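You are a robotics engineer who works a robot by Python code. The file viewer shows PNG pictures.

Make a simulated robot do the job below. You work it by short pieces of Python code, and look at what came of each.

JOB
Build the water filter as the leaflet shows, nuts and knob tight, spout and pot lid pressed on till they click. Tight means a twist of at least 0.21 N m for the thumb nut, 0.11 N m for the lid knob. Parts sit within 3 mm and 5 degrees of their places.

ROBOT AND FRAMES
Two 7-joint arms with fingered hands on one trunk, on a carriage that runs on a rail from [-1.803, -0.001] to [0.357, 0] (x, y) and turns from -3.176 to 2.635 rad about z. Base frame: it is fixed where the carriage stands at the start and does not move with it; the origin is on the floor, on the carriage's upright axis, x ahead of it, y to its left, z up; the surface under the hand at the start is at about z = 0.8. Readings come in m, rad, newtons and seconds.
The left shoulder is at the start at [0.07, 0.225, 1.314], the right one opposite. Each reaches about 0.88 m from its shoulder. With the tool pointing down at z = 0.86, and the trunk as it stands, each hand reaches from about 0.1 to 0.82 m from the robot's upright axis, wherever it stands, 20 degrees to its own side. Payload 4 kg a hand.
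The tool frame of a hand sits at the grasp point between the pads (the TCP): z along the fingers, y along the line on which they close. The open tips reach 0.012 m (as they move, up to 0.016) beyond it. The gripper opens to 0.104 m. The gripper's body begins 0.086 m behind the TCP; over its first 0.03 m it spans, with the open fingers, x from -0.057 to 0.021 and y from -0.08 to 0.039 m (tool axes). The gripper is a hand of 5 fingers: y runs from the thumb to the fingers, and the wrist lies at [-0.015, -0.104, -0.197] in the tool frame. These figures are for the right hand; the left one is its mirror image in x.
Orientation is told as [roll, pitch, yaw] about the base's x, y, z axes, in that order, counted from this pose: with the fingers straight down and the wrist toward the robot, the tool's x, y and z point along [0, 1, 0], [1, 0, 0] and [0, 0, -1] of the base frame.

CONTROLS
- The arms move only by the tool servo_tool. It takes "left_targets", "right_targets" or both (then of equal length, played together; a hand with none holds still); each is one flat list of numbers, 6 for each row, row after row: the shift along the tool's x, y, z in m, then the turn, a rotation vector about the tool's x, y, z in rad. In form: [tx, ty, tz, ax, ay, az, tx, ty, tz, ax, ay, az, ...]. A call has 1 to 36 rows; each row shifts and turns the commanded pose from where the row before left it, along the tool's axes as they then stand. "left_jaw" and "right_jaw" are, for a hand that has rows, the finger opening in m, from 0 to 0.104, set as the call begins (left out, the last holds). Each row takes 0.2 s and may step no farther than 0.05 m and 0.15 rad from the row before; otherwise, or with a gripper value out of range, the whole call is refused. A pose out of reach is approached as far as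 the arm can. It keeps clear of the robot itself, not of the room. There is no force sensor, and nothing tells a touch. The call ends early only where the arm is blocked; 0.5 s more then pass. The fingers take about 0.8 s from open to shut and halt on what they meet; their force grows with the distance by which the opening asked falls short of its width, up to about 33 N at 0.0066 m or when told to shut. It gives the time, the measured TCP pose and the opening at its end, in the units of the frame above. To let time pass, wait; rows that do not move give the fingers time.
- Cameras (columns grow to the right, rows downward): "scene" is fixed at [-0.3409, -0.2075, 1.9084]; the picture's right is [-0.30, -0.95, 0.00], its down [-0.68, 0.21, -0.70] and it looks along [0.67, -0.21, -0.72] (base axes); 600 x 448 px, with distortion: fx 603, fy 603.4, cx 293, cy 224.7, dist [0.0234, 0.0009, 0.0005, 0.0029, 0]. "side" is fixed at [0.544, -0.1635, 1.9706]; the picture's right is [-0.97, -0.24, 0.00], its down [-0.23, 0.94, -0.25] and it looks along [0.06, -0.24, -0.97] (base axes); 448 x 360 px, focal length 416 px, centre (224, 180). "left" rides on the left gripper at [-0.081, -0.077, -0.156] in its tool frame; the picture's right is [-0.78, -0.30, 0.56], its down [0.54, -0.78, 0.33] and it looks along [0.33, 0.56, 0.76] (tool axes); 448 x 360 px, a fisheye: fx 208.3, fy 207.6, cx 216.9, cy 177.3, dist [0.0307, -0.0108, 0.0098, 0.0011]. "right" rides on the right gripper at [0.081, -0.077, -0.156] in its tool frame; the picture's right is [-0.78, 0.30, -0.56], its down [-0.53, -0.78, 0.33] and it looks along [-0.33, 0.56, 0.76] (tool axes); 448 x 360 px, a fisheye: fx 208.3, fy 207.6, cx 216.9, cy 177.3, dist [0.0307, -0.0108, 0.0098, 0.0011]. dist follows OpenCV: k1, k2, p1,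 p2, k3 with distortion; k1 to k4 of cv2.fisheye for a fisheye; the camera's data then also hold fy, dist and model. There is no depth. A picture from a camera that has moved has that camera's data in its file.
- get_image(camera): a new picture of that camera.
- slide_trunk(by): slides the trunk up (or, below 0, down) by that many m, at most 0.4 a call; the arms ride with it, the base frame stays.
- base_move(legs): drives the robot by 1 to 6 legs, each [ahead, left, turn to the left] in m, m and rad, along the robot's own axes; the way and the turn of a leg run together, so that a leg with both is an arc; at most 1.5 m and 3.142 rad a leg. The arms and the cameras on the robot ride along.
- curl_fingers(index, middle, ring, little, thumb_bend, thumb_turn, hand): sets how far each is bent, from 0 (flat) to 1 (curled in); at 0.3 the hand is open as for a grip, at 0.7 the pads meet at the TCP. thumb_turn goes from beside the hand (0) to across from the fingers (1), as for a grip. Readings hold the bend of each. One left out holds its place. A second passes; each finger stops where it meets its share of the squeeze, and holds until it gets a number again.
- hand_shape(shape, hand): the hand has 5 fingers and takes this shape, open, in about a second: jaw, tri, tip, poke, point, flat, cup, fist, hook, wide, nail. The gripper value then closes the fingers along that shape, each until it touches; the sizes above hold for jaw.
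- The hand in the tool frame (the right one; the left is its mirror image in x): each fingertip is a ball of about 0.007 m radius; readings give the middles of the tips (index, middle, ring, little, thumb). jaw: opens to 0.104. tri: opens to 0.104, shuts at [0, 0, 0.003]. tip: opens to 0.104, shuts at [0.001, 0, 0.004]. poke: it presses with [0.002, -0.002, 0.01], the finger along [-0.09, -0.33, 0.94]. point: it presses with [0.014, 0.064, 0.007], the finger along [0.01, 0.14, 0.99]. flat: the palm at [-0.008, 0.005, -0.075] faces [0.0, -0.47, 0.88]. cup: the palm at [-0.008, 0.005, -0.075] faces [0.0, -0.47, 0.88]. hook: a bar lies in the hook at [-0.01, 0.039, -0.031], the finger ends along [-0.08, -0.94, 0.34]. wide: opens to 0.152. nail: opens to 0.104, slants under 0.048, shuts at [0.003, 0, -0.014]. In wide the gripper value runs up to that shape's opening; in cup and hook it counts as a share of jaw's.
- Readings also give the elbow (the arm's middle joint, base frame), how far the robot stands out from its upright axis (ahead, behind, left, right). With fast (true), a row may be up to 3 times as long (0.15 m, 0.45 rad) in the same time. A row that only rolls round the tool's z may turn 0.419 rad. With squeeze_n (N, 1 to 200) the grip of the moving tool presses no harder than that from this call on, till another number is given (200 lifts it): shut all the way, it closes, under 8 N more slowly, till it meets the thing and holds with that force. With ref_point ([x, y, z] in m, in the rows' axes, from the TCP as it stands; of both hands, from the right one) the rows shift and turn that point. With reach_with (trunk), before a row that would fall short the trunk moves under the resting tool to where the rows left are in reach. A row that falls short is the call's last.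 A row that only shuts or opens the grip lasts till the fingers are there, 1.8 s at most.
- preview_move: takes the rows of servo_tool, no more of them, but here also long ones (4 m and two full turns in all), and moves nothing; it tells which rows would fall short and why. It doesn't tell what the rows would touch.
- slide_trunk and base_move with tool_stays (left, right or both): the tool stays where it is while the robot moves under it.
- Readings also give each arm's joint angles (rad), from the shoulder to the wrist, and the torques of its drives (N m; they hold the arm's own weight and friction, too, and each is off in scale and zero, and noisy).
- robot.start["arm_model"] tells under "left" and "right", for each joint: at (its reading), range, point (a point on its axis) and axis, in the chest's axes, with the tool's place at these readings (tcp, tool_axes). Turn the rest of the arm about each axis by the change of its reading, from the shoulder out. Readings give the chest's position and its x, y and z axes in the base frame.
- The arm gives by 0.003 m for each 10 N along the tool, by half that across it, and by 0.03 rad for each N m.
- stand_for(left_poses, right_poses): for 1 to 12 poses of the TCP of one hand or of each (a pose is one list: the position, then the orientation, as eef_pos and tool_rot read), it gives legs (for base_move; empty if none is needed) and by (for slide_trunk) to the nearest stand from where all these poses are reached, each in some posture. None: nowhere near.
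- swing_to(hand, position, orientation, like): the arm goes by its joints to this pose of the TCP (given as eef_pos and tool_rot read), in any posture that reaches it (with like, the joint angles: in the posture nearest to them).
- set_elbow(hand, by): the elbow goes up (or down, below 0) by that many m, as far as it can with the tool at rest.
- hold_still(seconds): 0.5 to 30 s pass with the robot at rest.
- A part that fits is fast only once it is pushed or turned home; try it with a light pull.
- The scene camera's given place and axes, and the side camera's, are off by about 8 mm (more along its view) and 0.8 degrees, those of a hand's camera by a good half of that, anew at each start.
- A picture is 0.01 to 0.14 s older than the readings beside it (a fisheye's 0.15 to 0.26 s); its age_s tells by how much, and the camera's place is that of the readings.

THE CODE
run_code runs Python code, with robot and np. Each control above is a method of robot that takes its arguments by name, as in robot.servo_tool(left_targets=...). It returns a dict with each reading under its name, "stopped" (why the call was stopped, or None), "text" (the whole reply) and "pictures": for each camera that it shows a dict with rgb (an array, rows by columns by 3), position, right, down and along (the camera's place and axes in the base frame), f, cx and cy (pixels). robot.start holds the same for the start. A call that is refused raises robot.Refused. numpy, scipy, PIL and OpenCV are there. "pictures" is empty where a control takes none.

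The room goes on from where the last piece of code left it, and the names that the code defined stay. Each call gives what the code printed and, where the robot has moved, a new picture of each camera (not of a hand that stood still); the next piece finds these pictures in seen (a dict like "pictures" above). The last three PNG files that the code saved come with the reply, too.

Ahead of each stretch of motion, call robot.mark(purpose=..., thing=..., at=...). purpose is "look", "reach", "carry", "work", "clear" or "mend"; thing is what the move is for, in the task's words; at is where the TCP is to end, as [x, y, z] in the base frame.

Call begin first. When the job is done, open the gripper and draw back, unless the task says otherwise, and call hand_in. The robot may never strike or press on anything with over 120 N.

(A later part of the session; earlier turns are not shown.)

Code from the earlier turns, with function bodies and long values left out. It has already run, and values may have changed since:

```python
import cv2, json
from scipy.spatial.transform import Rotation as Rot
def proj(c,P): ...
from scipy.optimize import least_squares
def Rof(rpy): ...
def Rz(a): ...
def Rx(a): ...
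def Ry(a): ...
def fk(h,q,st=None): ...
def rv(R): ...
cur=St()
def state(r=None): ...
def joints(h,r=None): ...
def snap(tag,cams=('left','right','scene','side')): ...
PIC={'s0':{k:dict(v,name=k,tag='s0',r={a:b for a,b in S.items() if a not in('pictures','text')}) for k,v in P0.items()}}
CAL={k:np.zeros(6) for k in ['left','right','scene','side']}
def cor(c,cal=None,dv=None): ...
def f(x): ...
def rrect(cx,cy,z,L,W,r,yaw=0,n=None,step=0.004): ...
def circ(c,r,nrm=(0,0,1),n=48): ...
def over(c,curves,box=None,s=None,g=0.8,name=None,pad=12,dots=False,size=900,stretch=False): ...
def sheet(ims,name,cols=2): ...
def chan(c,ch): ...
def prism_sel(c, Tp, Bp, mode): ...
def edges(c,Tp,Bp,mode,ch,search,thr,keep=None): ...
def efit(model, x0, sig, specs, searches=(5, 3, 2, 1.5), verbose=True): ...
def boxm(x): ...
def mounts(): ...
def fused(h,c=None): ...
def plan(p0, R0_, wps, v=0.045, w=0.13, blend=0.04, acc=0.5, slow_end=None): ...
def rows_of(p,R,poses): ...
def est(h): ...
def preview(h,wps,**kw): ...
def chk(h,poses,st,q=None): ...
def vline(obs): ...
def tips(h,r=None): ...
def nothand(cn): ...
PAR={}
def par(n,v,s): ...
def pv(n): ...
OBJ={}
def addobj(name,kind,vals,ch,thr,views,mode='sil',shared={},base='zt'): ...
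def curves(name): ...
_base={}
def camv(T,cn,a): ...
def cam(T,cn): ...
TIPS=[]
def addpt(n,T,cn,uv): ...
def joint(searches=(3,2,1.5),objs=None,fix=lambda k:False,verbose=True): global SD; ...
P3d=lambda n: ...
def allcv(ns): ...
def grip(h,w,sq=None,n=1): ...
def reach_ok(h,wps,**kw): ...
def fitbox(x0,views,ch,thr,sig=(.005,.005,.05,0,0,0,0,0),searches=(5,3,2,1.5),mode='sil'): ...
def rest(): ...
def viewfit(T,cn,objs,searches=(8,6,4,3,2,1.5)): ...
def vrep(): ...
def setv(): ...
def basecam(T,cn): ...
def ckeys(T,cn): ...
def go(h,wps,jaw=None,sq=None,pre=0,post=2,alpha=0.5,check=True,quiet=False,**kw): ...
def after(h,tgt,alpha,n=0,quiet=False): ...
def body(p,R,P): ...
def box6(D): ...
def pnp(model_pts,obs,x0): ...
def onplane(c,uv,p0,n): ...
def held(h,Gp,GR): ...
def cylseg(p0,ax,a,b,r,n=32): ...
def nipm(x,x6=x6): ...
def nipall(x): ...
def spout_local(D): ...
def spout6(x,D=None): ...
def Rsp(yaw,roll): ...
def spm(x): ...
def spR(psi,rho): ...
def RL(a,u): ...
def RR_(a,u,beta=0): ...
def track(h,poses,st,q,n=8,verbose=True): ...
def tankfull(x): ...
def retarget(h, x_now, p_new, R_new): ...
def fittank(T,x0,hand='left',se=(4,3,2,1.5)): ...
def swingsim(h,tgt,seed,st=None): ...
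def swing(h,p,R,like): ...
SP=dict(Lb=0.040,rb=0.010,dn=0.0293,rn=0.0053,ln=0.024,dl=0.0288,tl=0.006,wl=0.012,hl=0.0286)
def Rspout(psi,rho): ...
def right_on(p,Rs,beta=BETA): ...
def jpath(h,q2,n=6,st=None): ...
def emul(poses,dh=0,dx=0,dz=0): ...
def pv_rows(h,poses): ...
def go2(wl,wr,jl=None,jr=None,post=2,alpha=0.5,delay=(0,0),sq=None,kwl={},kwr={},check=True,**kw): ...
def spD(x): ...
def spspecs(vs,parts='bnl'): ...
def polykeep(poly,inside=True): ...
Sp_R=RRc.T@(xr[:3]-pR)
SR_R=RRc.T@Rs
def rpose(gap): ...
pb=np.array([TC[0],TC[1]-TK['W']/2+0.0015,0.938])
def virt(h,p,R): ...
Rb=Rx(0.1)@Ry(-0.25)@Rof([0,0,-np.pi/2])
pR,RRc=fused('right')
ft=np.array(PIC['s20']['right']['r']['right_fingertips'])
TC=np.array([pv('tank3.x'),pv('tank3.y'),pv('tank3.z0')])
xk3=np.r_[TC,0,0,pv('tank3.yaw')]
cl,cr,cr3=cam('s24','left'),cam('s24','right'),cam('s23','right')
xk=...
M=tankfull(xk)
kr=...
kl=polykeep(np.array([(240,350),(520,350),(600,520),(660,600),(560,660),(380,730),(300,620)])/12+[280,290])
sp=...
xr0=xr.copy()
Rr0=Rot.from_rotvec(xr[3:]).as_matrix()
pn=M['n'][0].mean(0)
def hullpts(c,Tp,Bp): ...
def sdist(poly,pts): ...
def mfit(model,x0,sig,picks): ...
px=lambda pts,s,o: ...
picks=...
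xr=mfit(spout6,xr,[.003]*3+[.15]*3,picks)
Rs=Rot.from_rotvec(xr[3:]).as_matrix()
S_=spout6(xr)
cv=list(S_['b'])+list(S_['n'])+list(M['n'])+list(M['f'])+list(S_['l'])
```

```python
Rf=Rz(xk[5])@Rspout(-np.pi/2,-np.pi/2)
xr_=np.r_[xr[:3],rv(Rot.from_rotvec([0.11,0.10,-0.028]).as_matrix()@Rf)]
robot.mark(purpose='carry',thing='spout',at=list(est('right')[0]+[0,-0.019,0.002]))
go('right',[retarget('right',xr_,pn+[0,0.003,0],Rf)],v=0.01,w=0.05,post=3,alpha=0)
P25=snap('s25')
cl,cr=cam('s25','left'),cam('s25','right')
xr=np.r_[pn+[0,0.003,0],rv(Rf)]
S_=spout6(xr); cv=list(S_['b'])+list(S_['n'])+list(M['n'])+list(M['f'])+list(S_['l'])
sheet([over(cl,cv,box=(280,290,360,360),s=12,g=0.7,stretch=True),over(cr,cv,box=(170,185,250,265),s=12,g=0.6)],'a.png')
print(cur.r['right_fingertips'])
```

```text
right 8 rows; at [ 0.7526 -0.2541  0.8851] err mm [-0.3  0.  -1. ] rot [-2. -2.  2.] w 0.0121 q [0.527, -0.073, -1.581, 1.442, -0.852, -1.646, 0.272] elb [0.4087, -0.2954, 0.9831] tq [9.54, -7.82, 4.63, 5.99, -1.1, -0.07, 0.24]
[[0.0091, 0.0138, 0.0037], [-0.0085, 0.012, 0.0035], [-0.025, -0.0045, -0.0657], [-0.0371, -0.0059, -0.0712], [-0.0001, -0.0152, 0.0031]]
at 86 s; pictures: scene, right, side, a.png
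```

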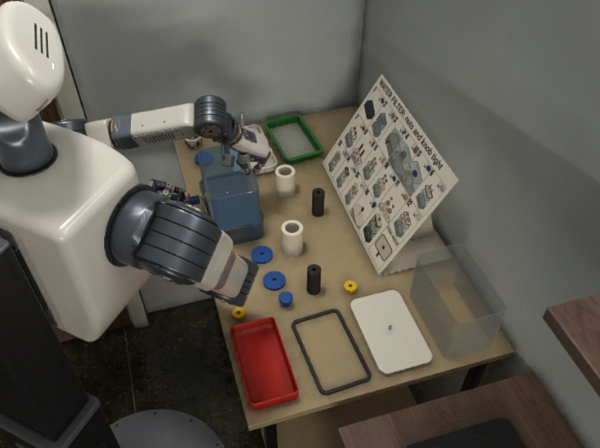

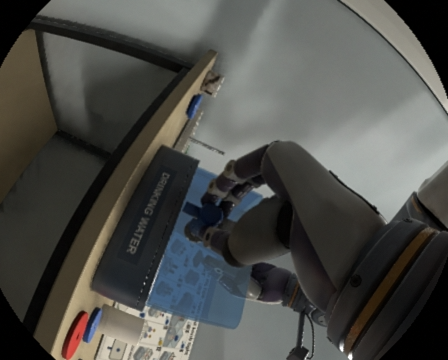

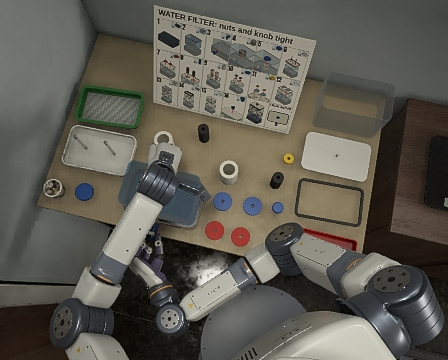

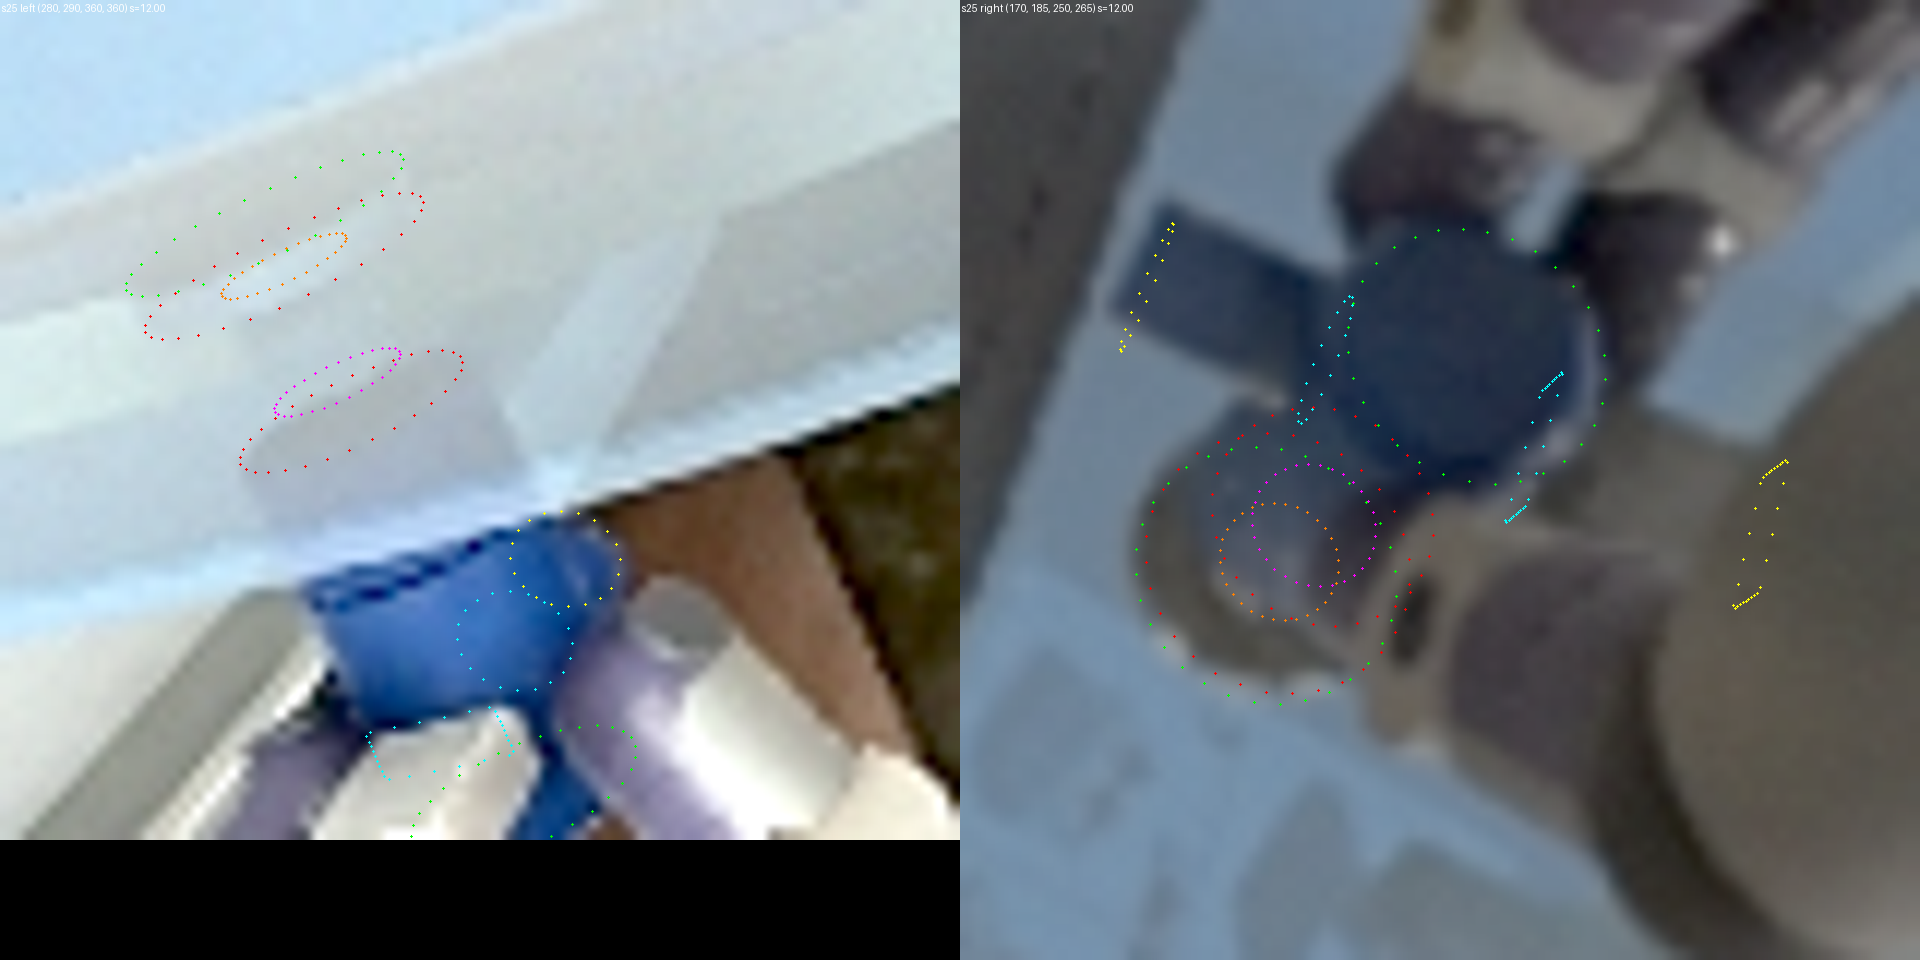

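```python
SP.update(wl=0.0135)
sheet([over(cr,[],box=(175,190,245,255),s=14,g=0.6,stretch=True),over(cl,[],box=(280,295,345,360),s=14,g=1.5,stretch=True)],'b.png')
picks=[(cr,'n',px([(230,218),(290,245),(345,268),(175,262),(190,338),(250,368)],12,[170,185]),0.4),
(cr,'l',px([(700,408),(790,440)],12,[170,185]),0.6),
(cr,'b',px([(272,410),(240,460),(232,520),(255,575),(300,610),(500,215),(580,255),(630,330),(625,430)],12,[170,185]),0.4),
(cl,'b',px([(305,600),(335,665),(250,490),(500,410),(527,470),(350,385)],12,[280,290]),0.5),
(cl,'n',px([(618,560)],12,[280,290]),0.8),
(cl,'l',px([(430,725),(500,705),(540,770)],12,[280,290]),0.8)]
xr=mfit(spout6,xr,[.002]*3+[.1]*3,picks)
xk=efit(tankfull,xk,[.002,.002,.001,.01,.01,.01],[(cl,'b','top','blue',3,nothand('left')),(cam('s25','scene'),'b','topfar','blue',6),(cr,'b','sil','blue',8,lambda P,q:(P[:,0]<0.70)&nothand('right')(P,q))],searches=(2,1.5))
M=tankfull(xk); pn=M['n'][0].mean(0)
Rs=Rot.from_rotvec(xr[3:]).as_matrix()
print('socket - nipple tip mm',1000*(xr[:3]-pn),'rot off',rv(Rs@Rf.T))
S_=spout6(xr); cv=list(S_['b'])+list(S_['n'])+list(M['n'])+list(M['f'])+list(S_['l'])
sheet([over(cl,cv,box=(280,290,360,360),s=12,g=1.3,stretch=True),over(cr,cv,box=(170,185,250,265),s=12,g=0.6)],'a.png')
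```

```text
x [ 0.753  -0.2884  0.8805  0.0439 -0.0025 -1.585 ] sd [0.0003 0.0003 0.0003 0.009  0.0147 0.0114]
s25 right n [-0.4 -0.4 -0.2  0.1 -0.6 -0.4]
s25 right l [-0.1  0.5]
s25 right b [ 0.3  0.   0.3  0.6  0.5  0.3 -0.2 -0.3  0.5]
s25 left b [ 0.7  0.5  1.4  0.2  0.3 -0.2]
s25 left n [-0.2]
s25 left l [-0.5 -0.1  1.7]
x [ 0.7534 -0.3658  0.8513 -0.0034 -0.0013 -0.0056] 
sd [0.0002 0.0004 0.0001 0.0045 0.0013 0.0016] 
 [('s25', 'left', 'b', 97, 0.08), ('s25', 'scene', 'b', 34, 0.24), ('s25', 'right', 'b', 31, 0.18)]
socket - nipple tip mm [-0.7109  4.1436 -1.8339] rot off [ 0.0262 -0.0296 -0.0093]
at 86 s; pictures: b.png, a.png
```

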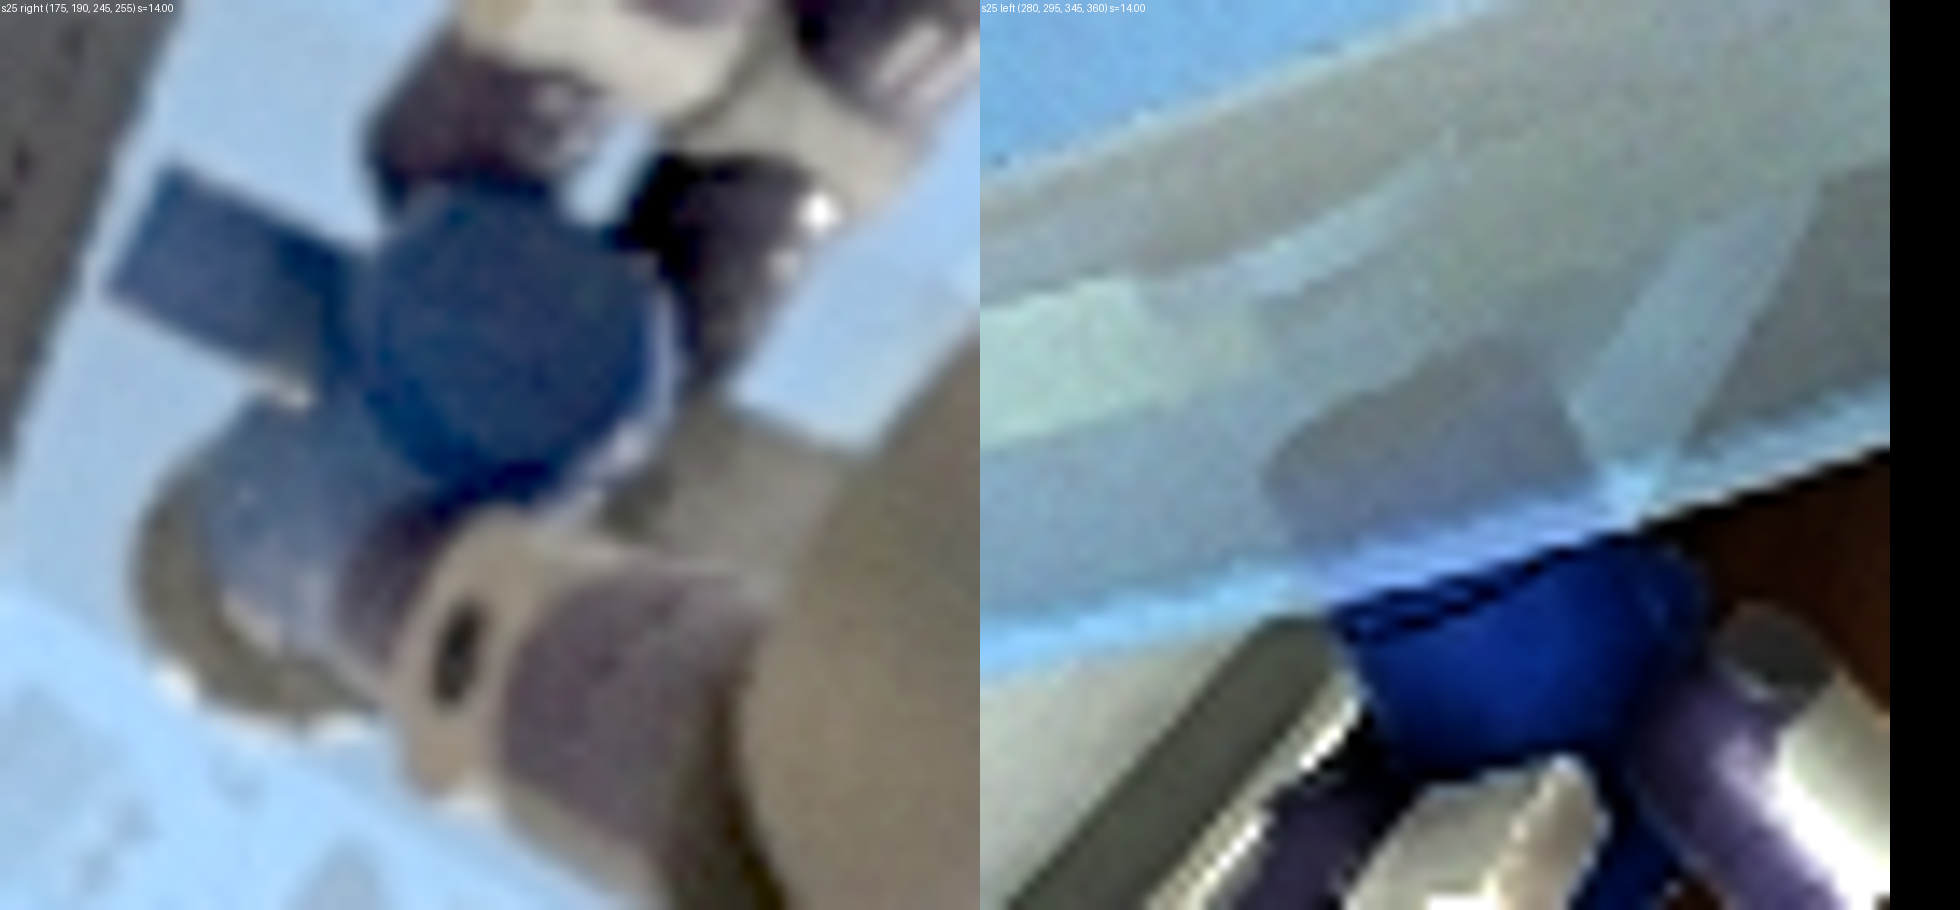

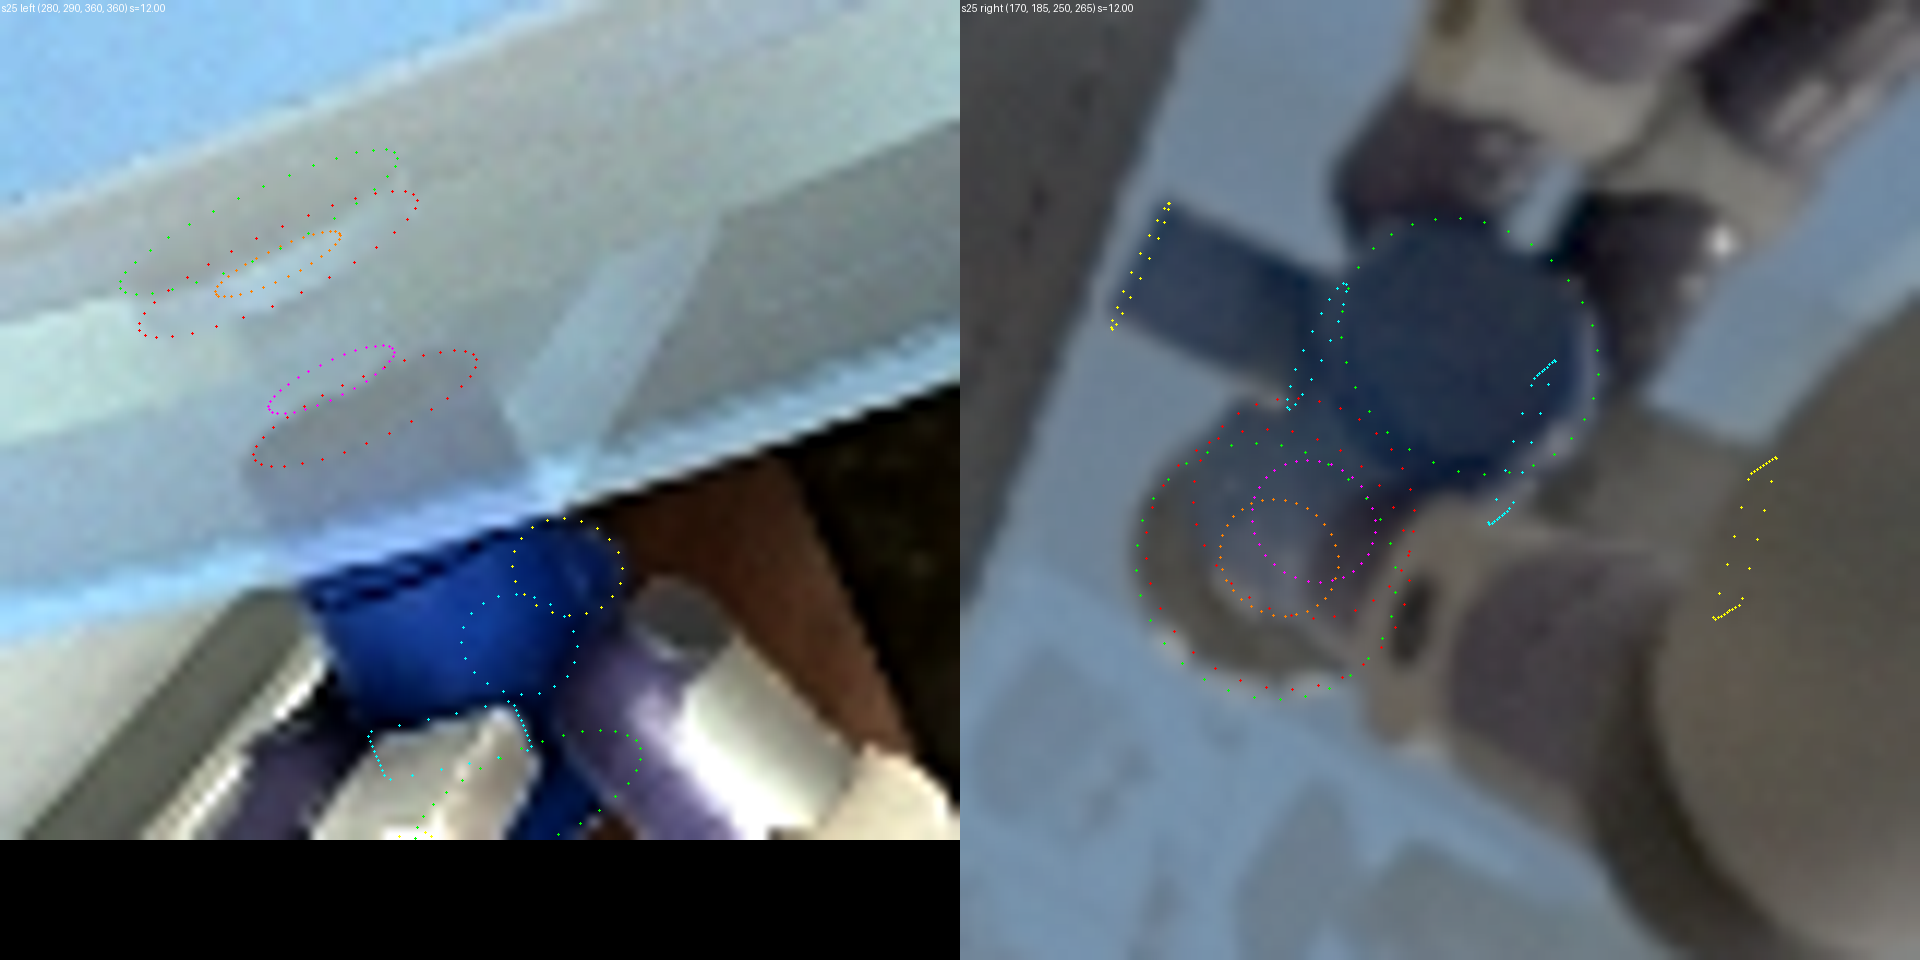

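```python
xr_=xr.copy(); xr_[0]+=0.0003; xr_[2]+=0.0002
Rf=Rz(-0.003)@Rspout(-np.pi/2,-np.pi/2)
robot.mark(purpose='work',thing='spout',at=list(est('right')[0]+[0,-0.019,0.002]))
wa=retarget('right',xr_,pn+[0,0.002,0],Rf); wb=retarget('right',xr_,pn+[0,-0.005,0],Rf)
go('right',[wa,wa,wb][::2],v=0.002,w=0.03,blend=0.0005,post=3,alpha=0)
P26=snap('s26')
cl,cr=cam('s26','left'),cam('s26','right')
xr=np.r_[pn+[0,-0.005,0],rv(Rf)]
def spview(T,x,name='a.png'):
    S_=spout6(x); cv=list(S_['b'])+list(S_['n'])+list(M['n'])+list(M['f'])+list(S_['l'])
    sheet([over(cam(T,'left'),cv,box=(280,290,360,360),s=12,g=1.3,stretch=True),over(cam(T,'right'),cv,box=(170,185,250,265),s=12,g=0.7,stretch=True)],name)
spview('s26',xr); print(cur.r['right_fingertips'],cur.r['left_joint torques'])
```

```text
right 9 rows; at [ 0.7531 -0.262   0.8861] err mm [ 0.   1.2 -0.8] rot [2. 0. 4.] w 0.0131 q [0.538, -0.056, -1.58, 1.452, -0.838, -1.634, 0.237] elb [0.4064, -0.3025, 0.9857] tq [9.56, -8.11, 4.63, 6.0, -1.25, -0.03, 0.2]
[[0.009, 0.0138, 0.0041], [-0.0085, 0.012, 0.0035], [-0.0249, -0.0044, -0.0658], [-0.0371, -0.0059, -0.0712], [0.0004, -0.0146, 0.0022]] [18.18, -2.57, 6.52, 3.97, -0.34, 0.72, 0.18]
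at 88 s; pictures: scene, right, side, a.png
```

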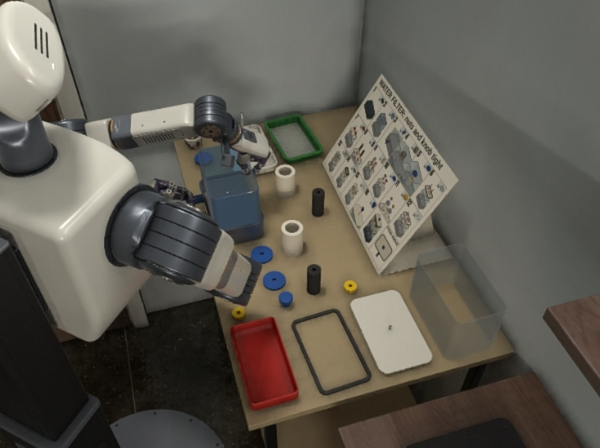

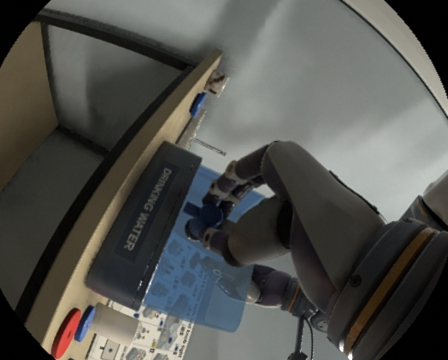

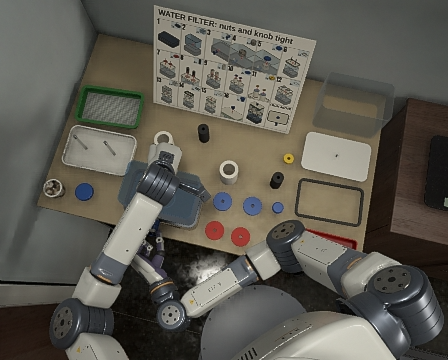

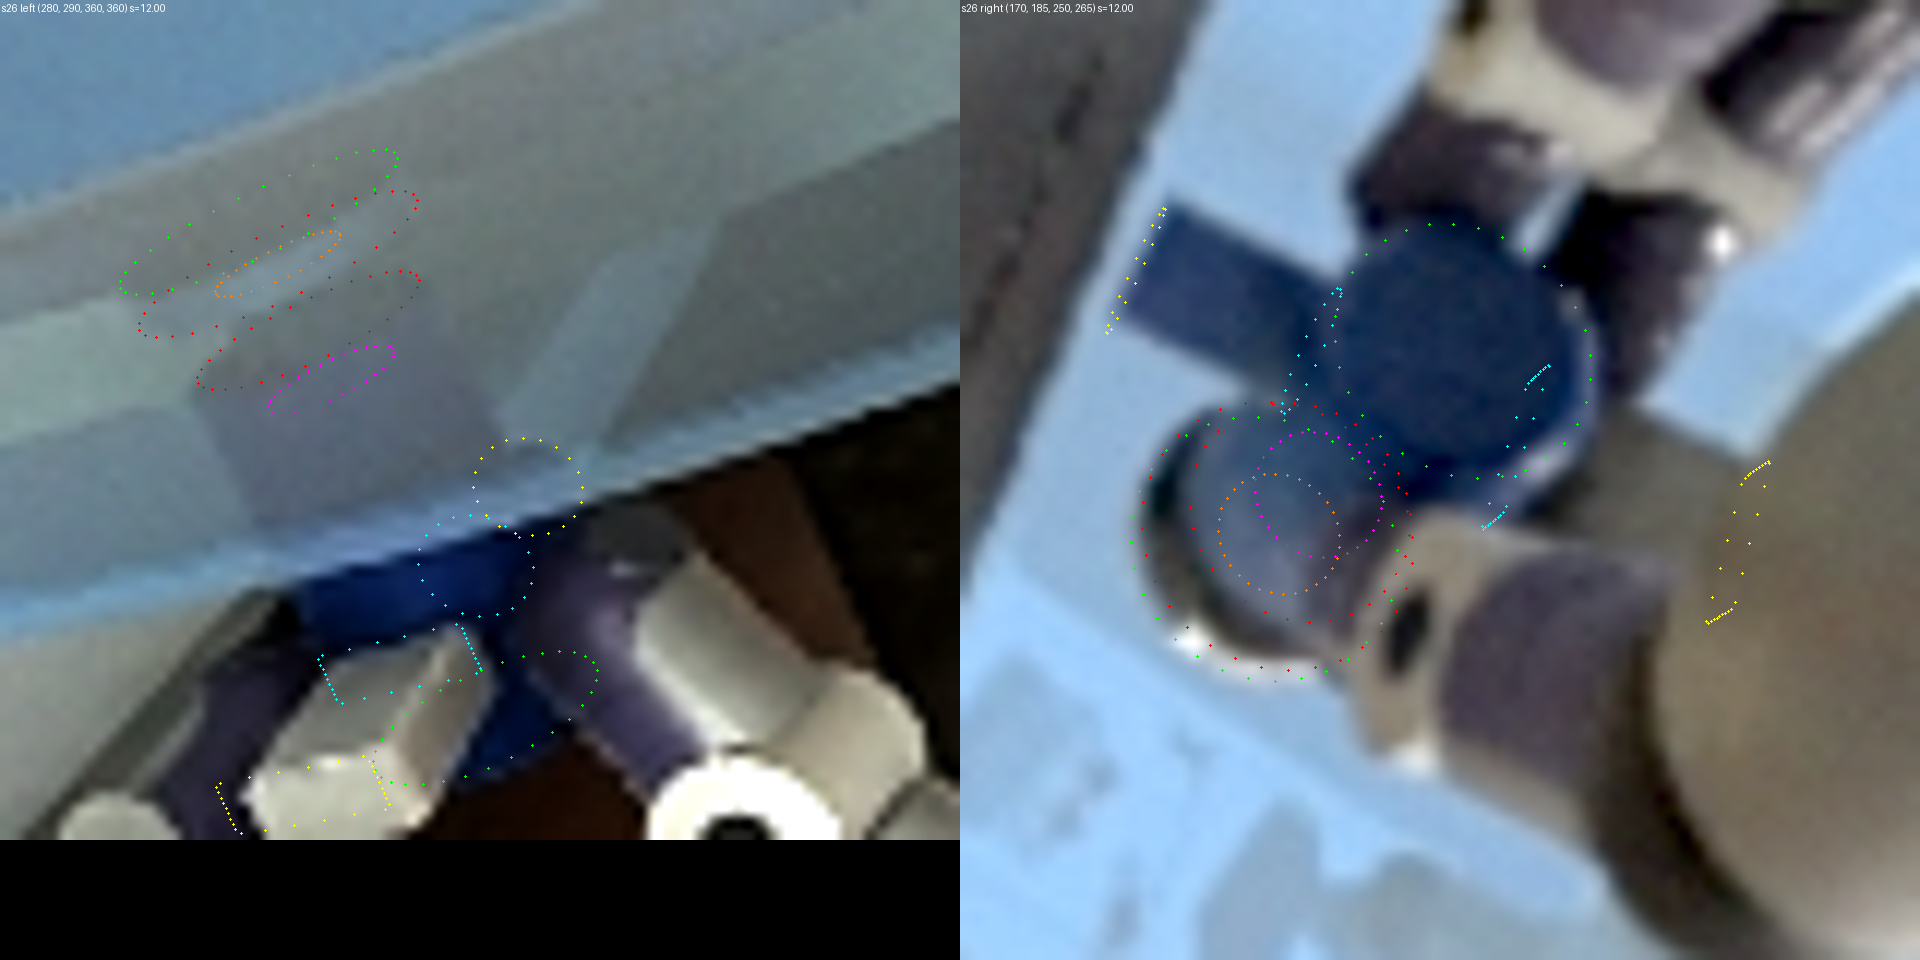

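```python
p,R=est('right'); ps_=pn+[0,-0.005,0]; D=Ry(0.025)
p1=ps_+D@(p-ps_); R1=D@R; PUSH0=(p1,R1)
go('right',[(p1+[0,-0.003,0],R1),(p1+[0,-0.0105,0],R1)],v=0.002,w=0.02,blend=0.0005,post=3,alpha=0)
P27=snap('s27')
spview('s27',np.r_[pn+[0,-0.0117,0],rv(Rf)]); print(cur.r['right_fingertips'],cur.r['left_joint torques'],cur.r['left_eef_pos'])
over(cam('s27','left'),list(M['b'])+[curves('stand')[0]],box=(130,120,420,360),s=4,name='b.png')
```

```text
right 10 rows; at [ 0.7532 -0.2702  0.8869] err mm [0.  3.5 0.1] rot [ 4. -2.  6.] w 0.0121 q [0.545, -0.042, -1.566, 1.468, -0.815, -1.625, 0.209] elb [0.4055, -0.3076, 0.9834] tq [11.83, -5.15, 6.14, 4.8, -1.42, -0.31, 0.13]
[[0.0088, 0.0142, 0.0044], [-0.0085, 0.012, 0.0035], [-0.0249, -0.0044, -0.0658], [-0.0371, -0.0059, -0.0712], [-0.0008, -0.0148, 0.0014]] [18.57, -2.49, 5.69, 2.91, 0.04, 0.42, 0.24] [0.7546, -0.4234, 0.9391]
at 90 s; pictures: scene, right, side, a.png, b.png
```

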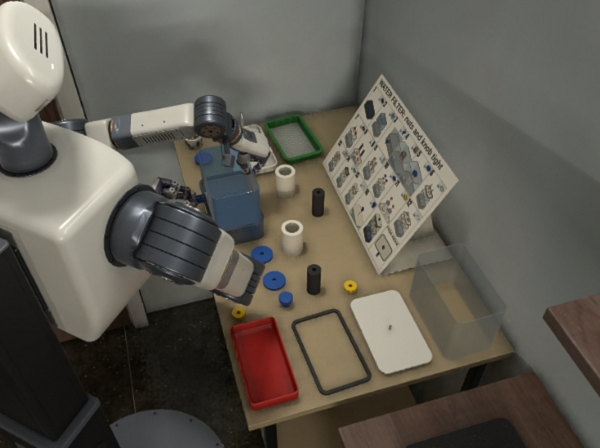

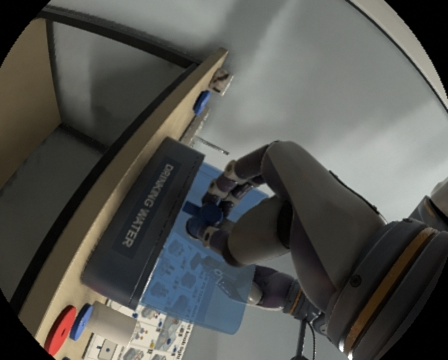

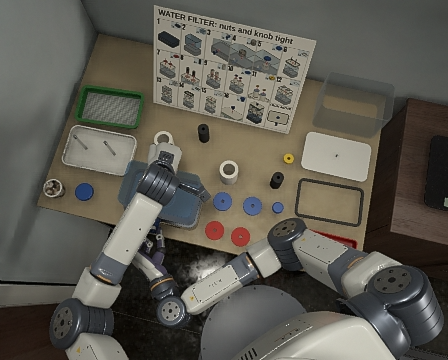

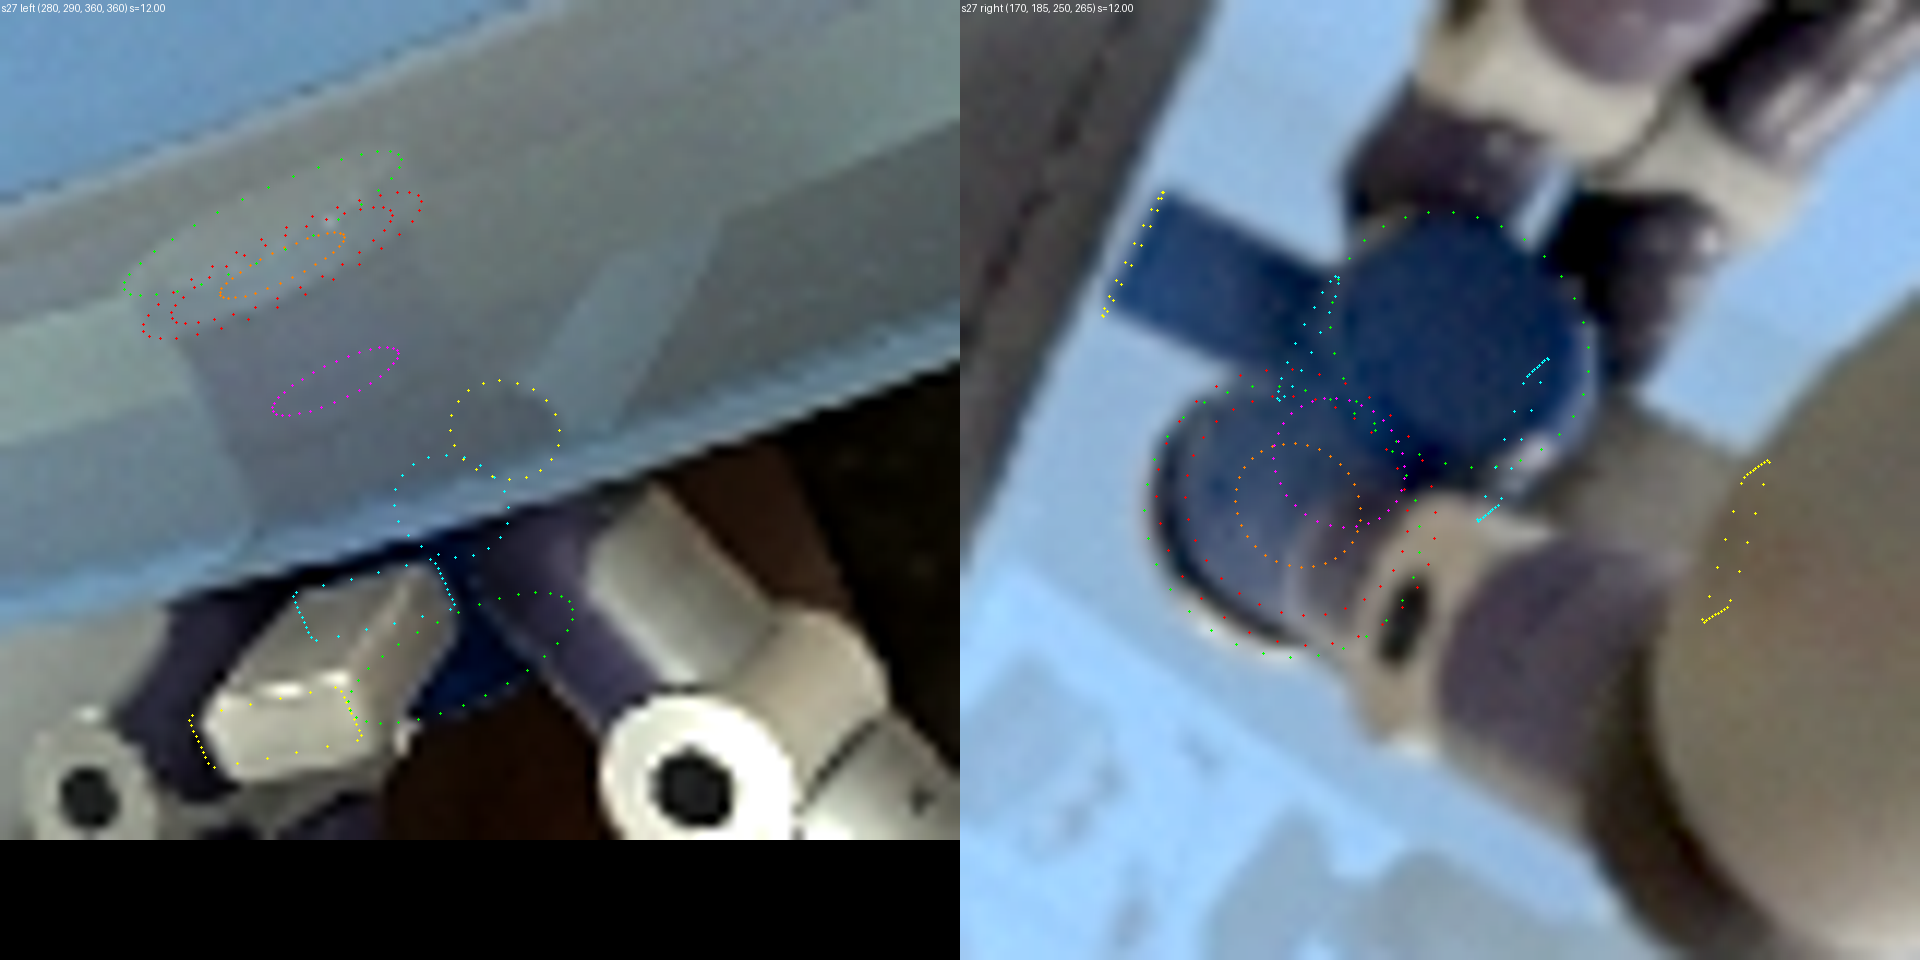

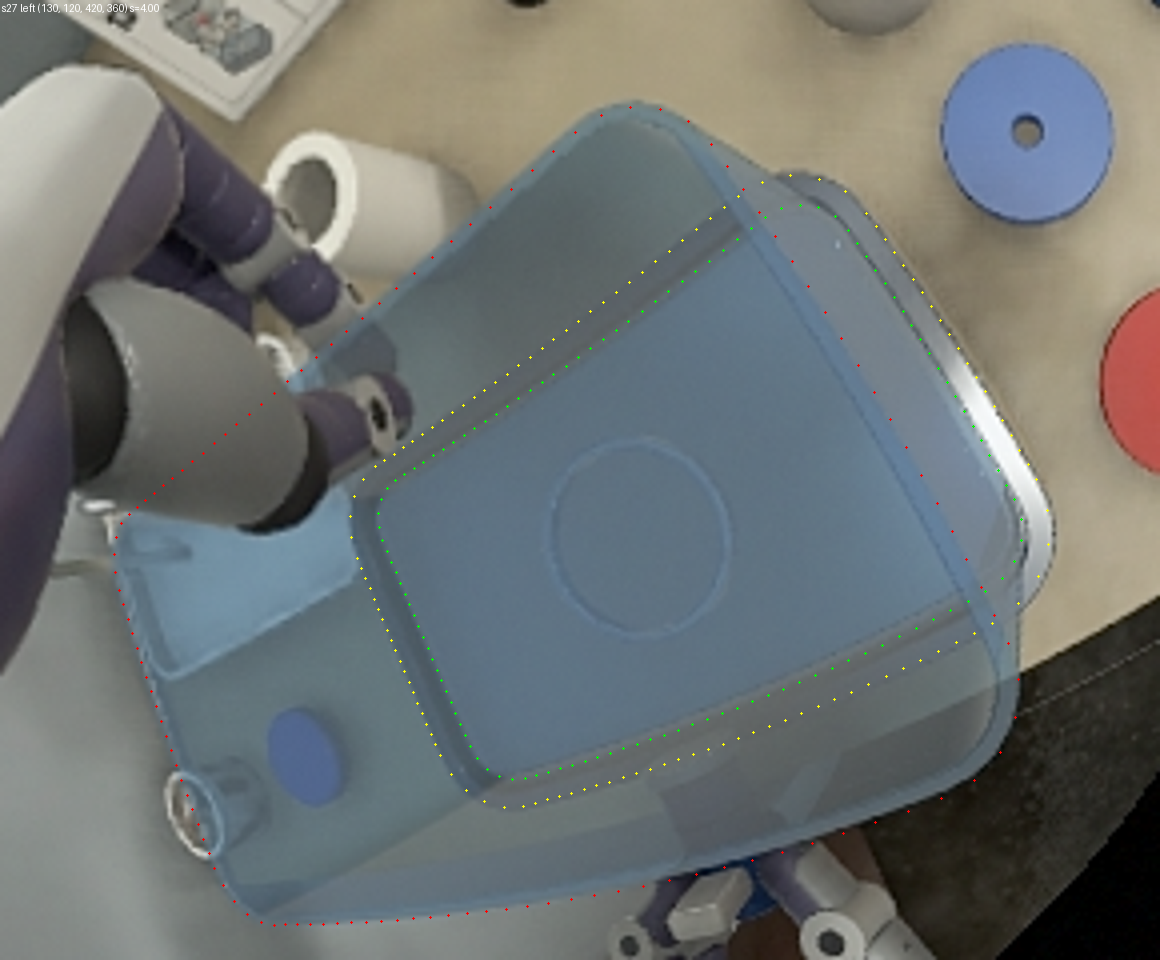

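```python
def wrench(h,r0,r1,point=None):
    q=joints(h,r1); p,R,pts,axs=fk(h,q,state(r1)); p=p if point is None else point
    J=np.vstack([np.cross(axs,p-pts).T,axs.T]); d=np.array(r1[h+'_joint torques'])-np.array(r0[h+'_joint torques'])
    sg=np.array([.7,.7,.4,.4,.12,.1,.05]); pr=np.r_[[30.]*3,[.3]*3]
    A=np.vstack([J.T/sg[:,None],np.diag(1/pr)]); w=np.linalg.lstsq(A,np.r_[d/sg,np.zeros(6)],rcond=None)[0]
    return np.round(w,2)
rr=lambda T,h='right':PIC[T][h]['r']
print('push',wrench('right',rr('s26'),rr('s27')),'left',wrench('left',rr('s26'),rr('s27')))
p1,R1=PUSH0
go('right',[(p1+[0,-0.015,0],R1)],v=0.002,post=3,alpha=0)
P28=snap('s28')
print('push',wrench('right',rr('s26'),rr('s28')),'left',wrench('left',rr('s26'),rr('s28')),cur.r['left_eef_pos'],cur.r['right_fingertips'])
spview('s28',np.r_[pn+[0,-0.0117,0],rv(Rf)])
over(cam('s28','left'),list(M['b'])+[curves('stand')[0]],box=(130,120,420,360),s=4,name='b.png')
```

```text
push [ 1.89 -6.   -0.48  0.06  0.02  0.1 ] left [ 0.16 -0.25 -1.61  0.28  0.19  0.02]
right 7 rows; at [ 0.7537 -0.2711  0.8877] err mm [0.5 7.1 0.8] rot [5. 0. 8.] w 0.0121 q [0.546, -0.037, -1.562, 1.473, -0.812, -1.62, 0.208] elb [0.4037, -0.3067, 0.9853] tq [13.83, -2.36, 8.37, 3.26, -1.86, -0.96, 0.0]
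push [  3.26 -12.79   0.06   0.08   0.05   0.05] left [-1.6   3.04 -0.78  0.04 -0.04 -0.01] [0.7549, -0.422, 0.939] [[0.0088, 0.0142, 0.0044], [-0.0078, 0.0107, 0.0031], [-0.0249, -0.0044, -0.0658], [-0.0371, -0.0059, -0.0712], [-0.0008, -0.0148, 0.0014]]
at 92 s; pictures: scene, side, a.png, b.png
```

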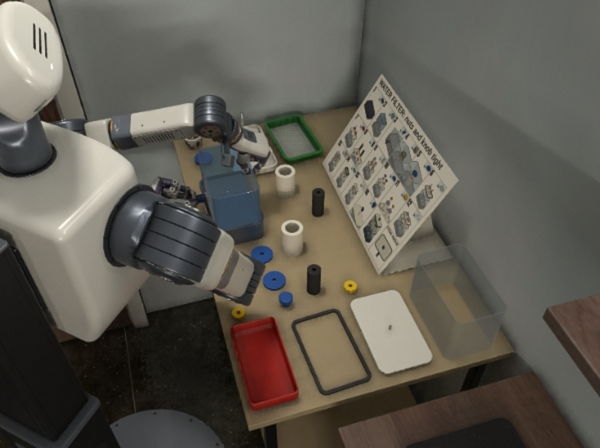

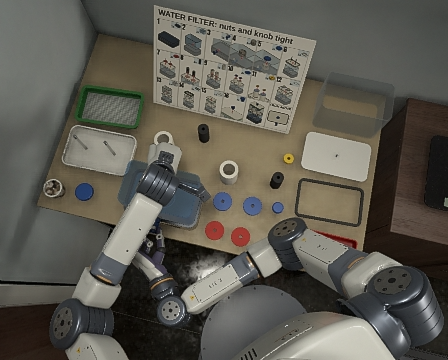

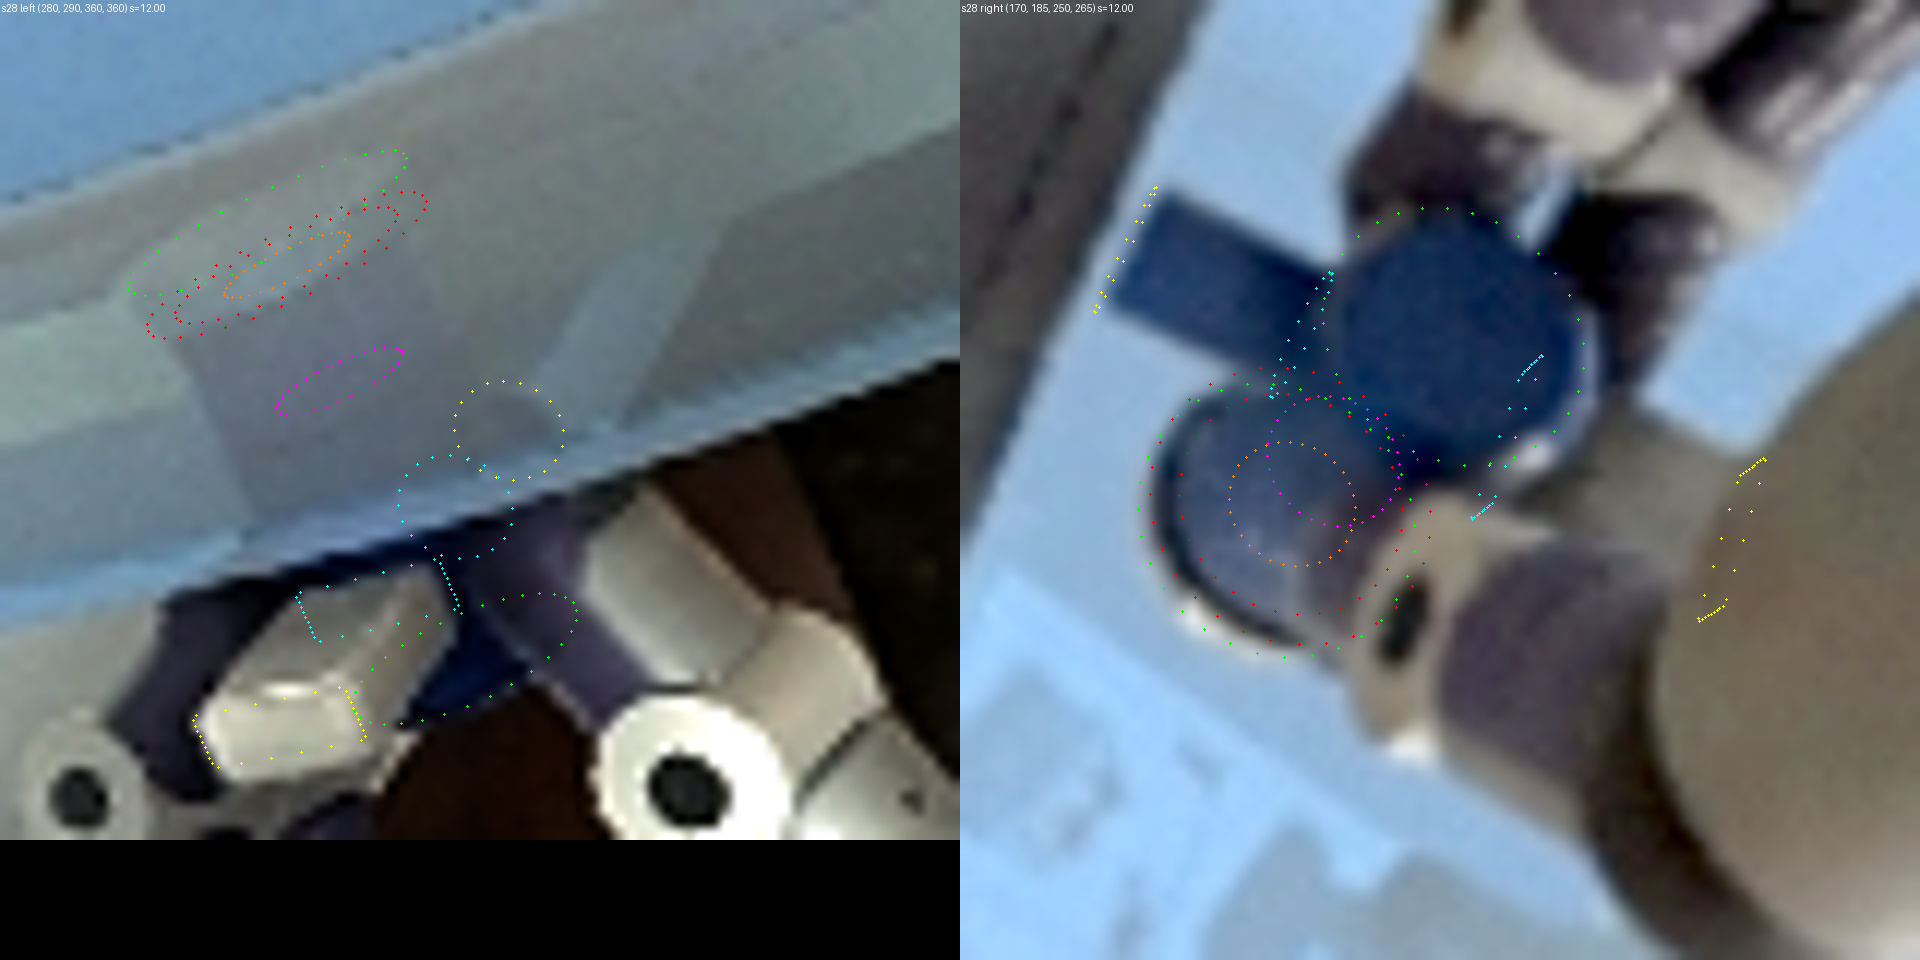

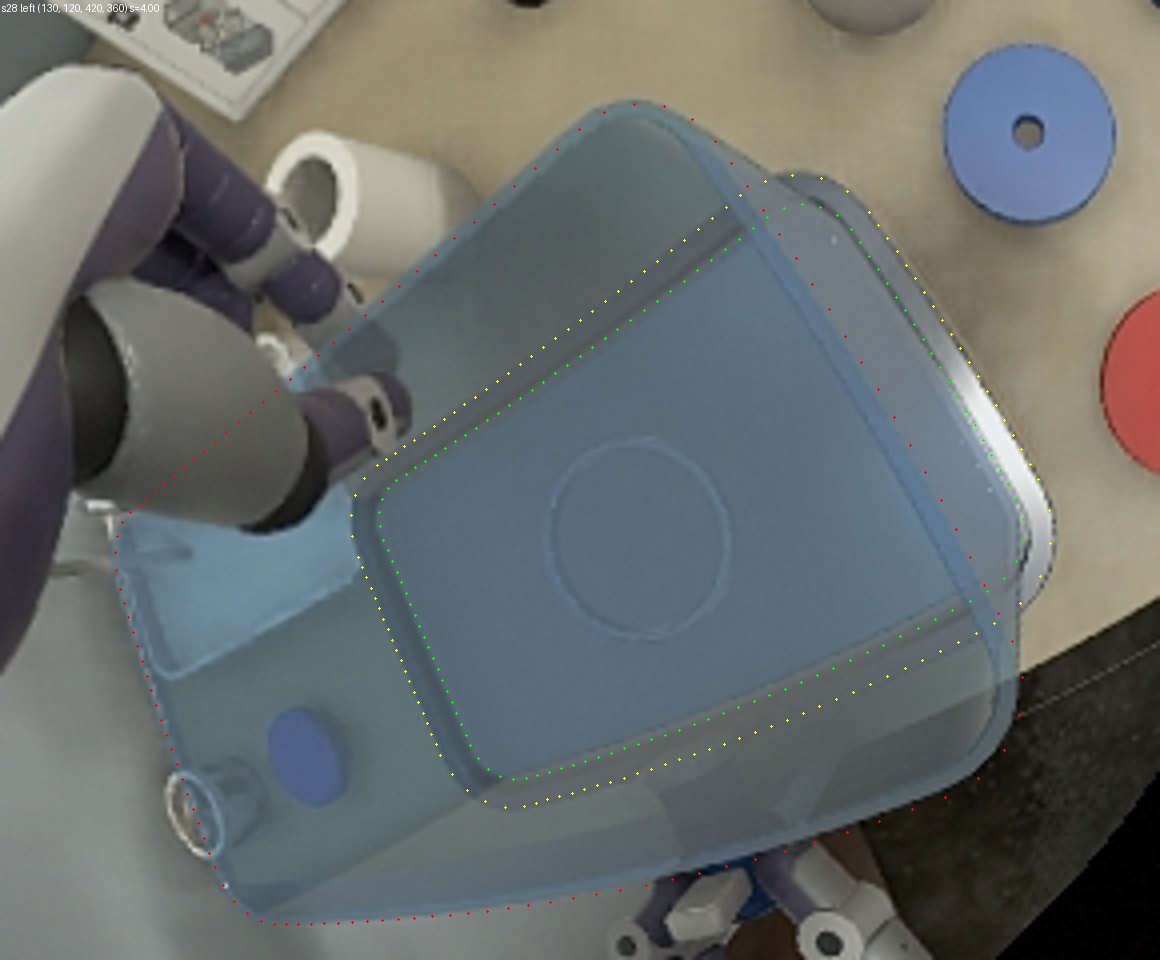

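```python
go('right',[(p1+[0,-0.0205,0],R1)],v=0.002,post=3,alpha=0)
P29=snap('s29')
print('push',wrench('right',rr('s26'),rr('s29')),'left',wrench('left',rr('s26'),rr('s29')),cur.r['left_eef_pos'],cur.r['right_fingertips'])
sheet([over(cam(T,'left'),[],box=(285,300,335,360),s=12,g=1.3,stretch=True) for T in ['s27','s28','s29']]+[over(cam(T,'right'),[],box=(175,195,225,250),s=12,g=0.7,stretch=True) for T in ['s27','s28','s29']],'a.png',cols=3)
```

```text
right 7 rows; at [ 0.7543 -0.272   0.887 ] err mm [ 1.2 11.7  0.1] rot [ 9.  2. 11.] w 0.0116 q [0.548, -0.03, -1.56, 1.478, -0.808, -1.613, 0.208] elb [0.4029, -0.3082, 0.9845] tq [15.53, 1.79, 9.65, 1.39, -2.02, -1.82, -0.12]
push [  2.63 -19.6   -1.03  -0.01  -0.03   0.15] left [-0.16  4.56 -1.19  0.1   0.19 -0.15] [0.7547, -0.4222, 0.9392] [[0.0096, 0.0139, 0.004], [-0.0074, 0.0121, 0.0025], [-0.0249, -0.0044, -0.0658], [-0.0371, -0.0059, -0.0712], [0.0019, -0.013, 0.0014]]
at 93 s; pictures: scene, side, a.png
```

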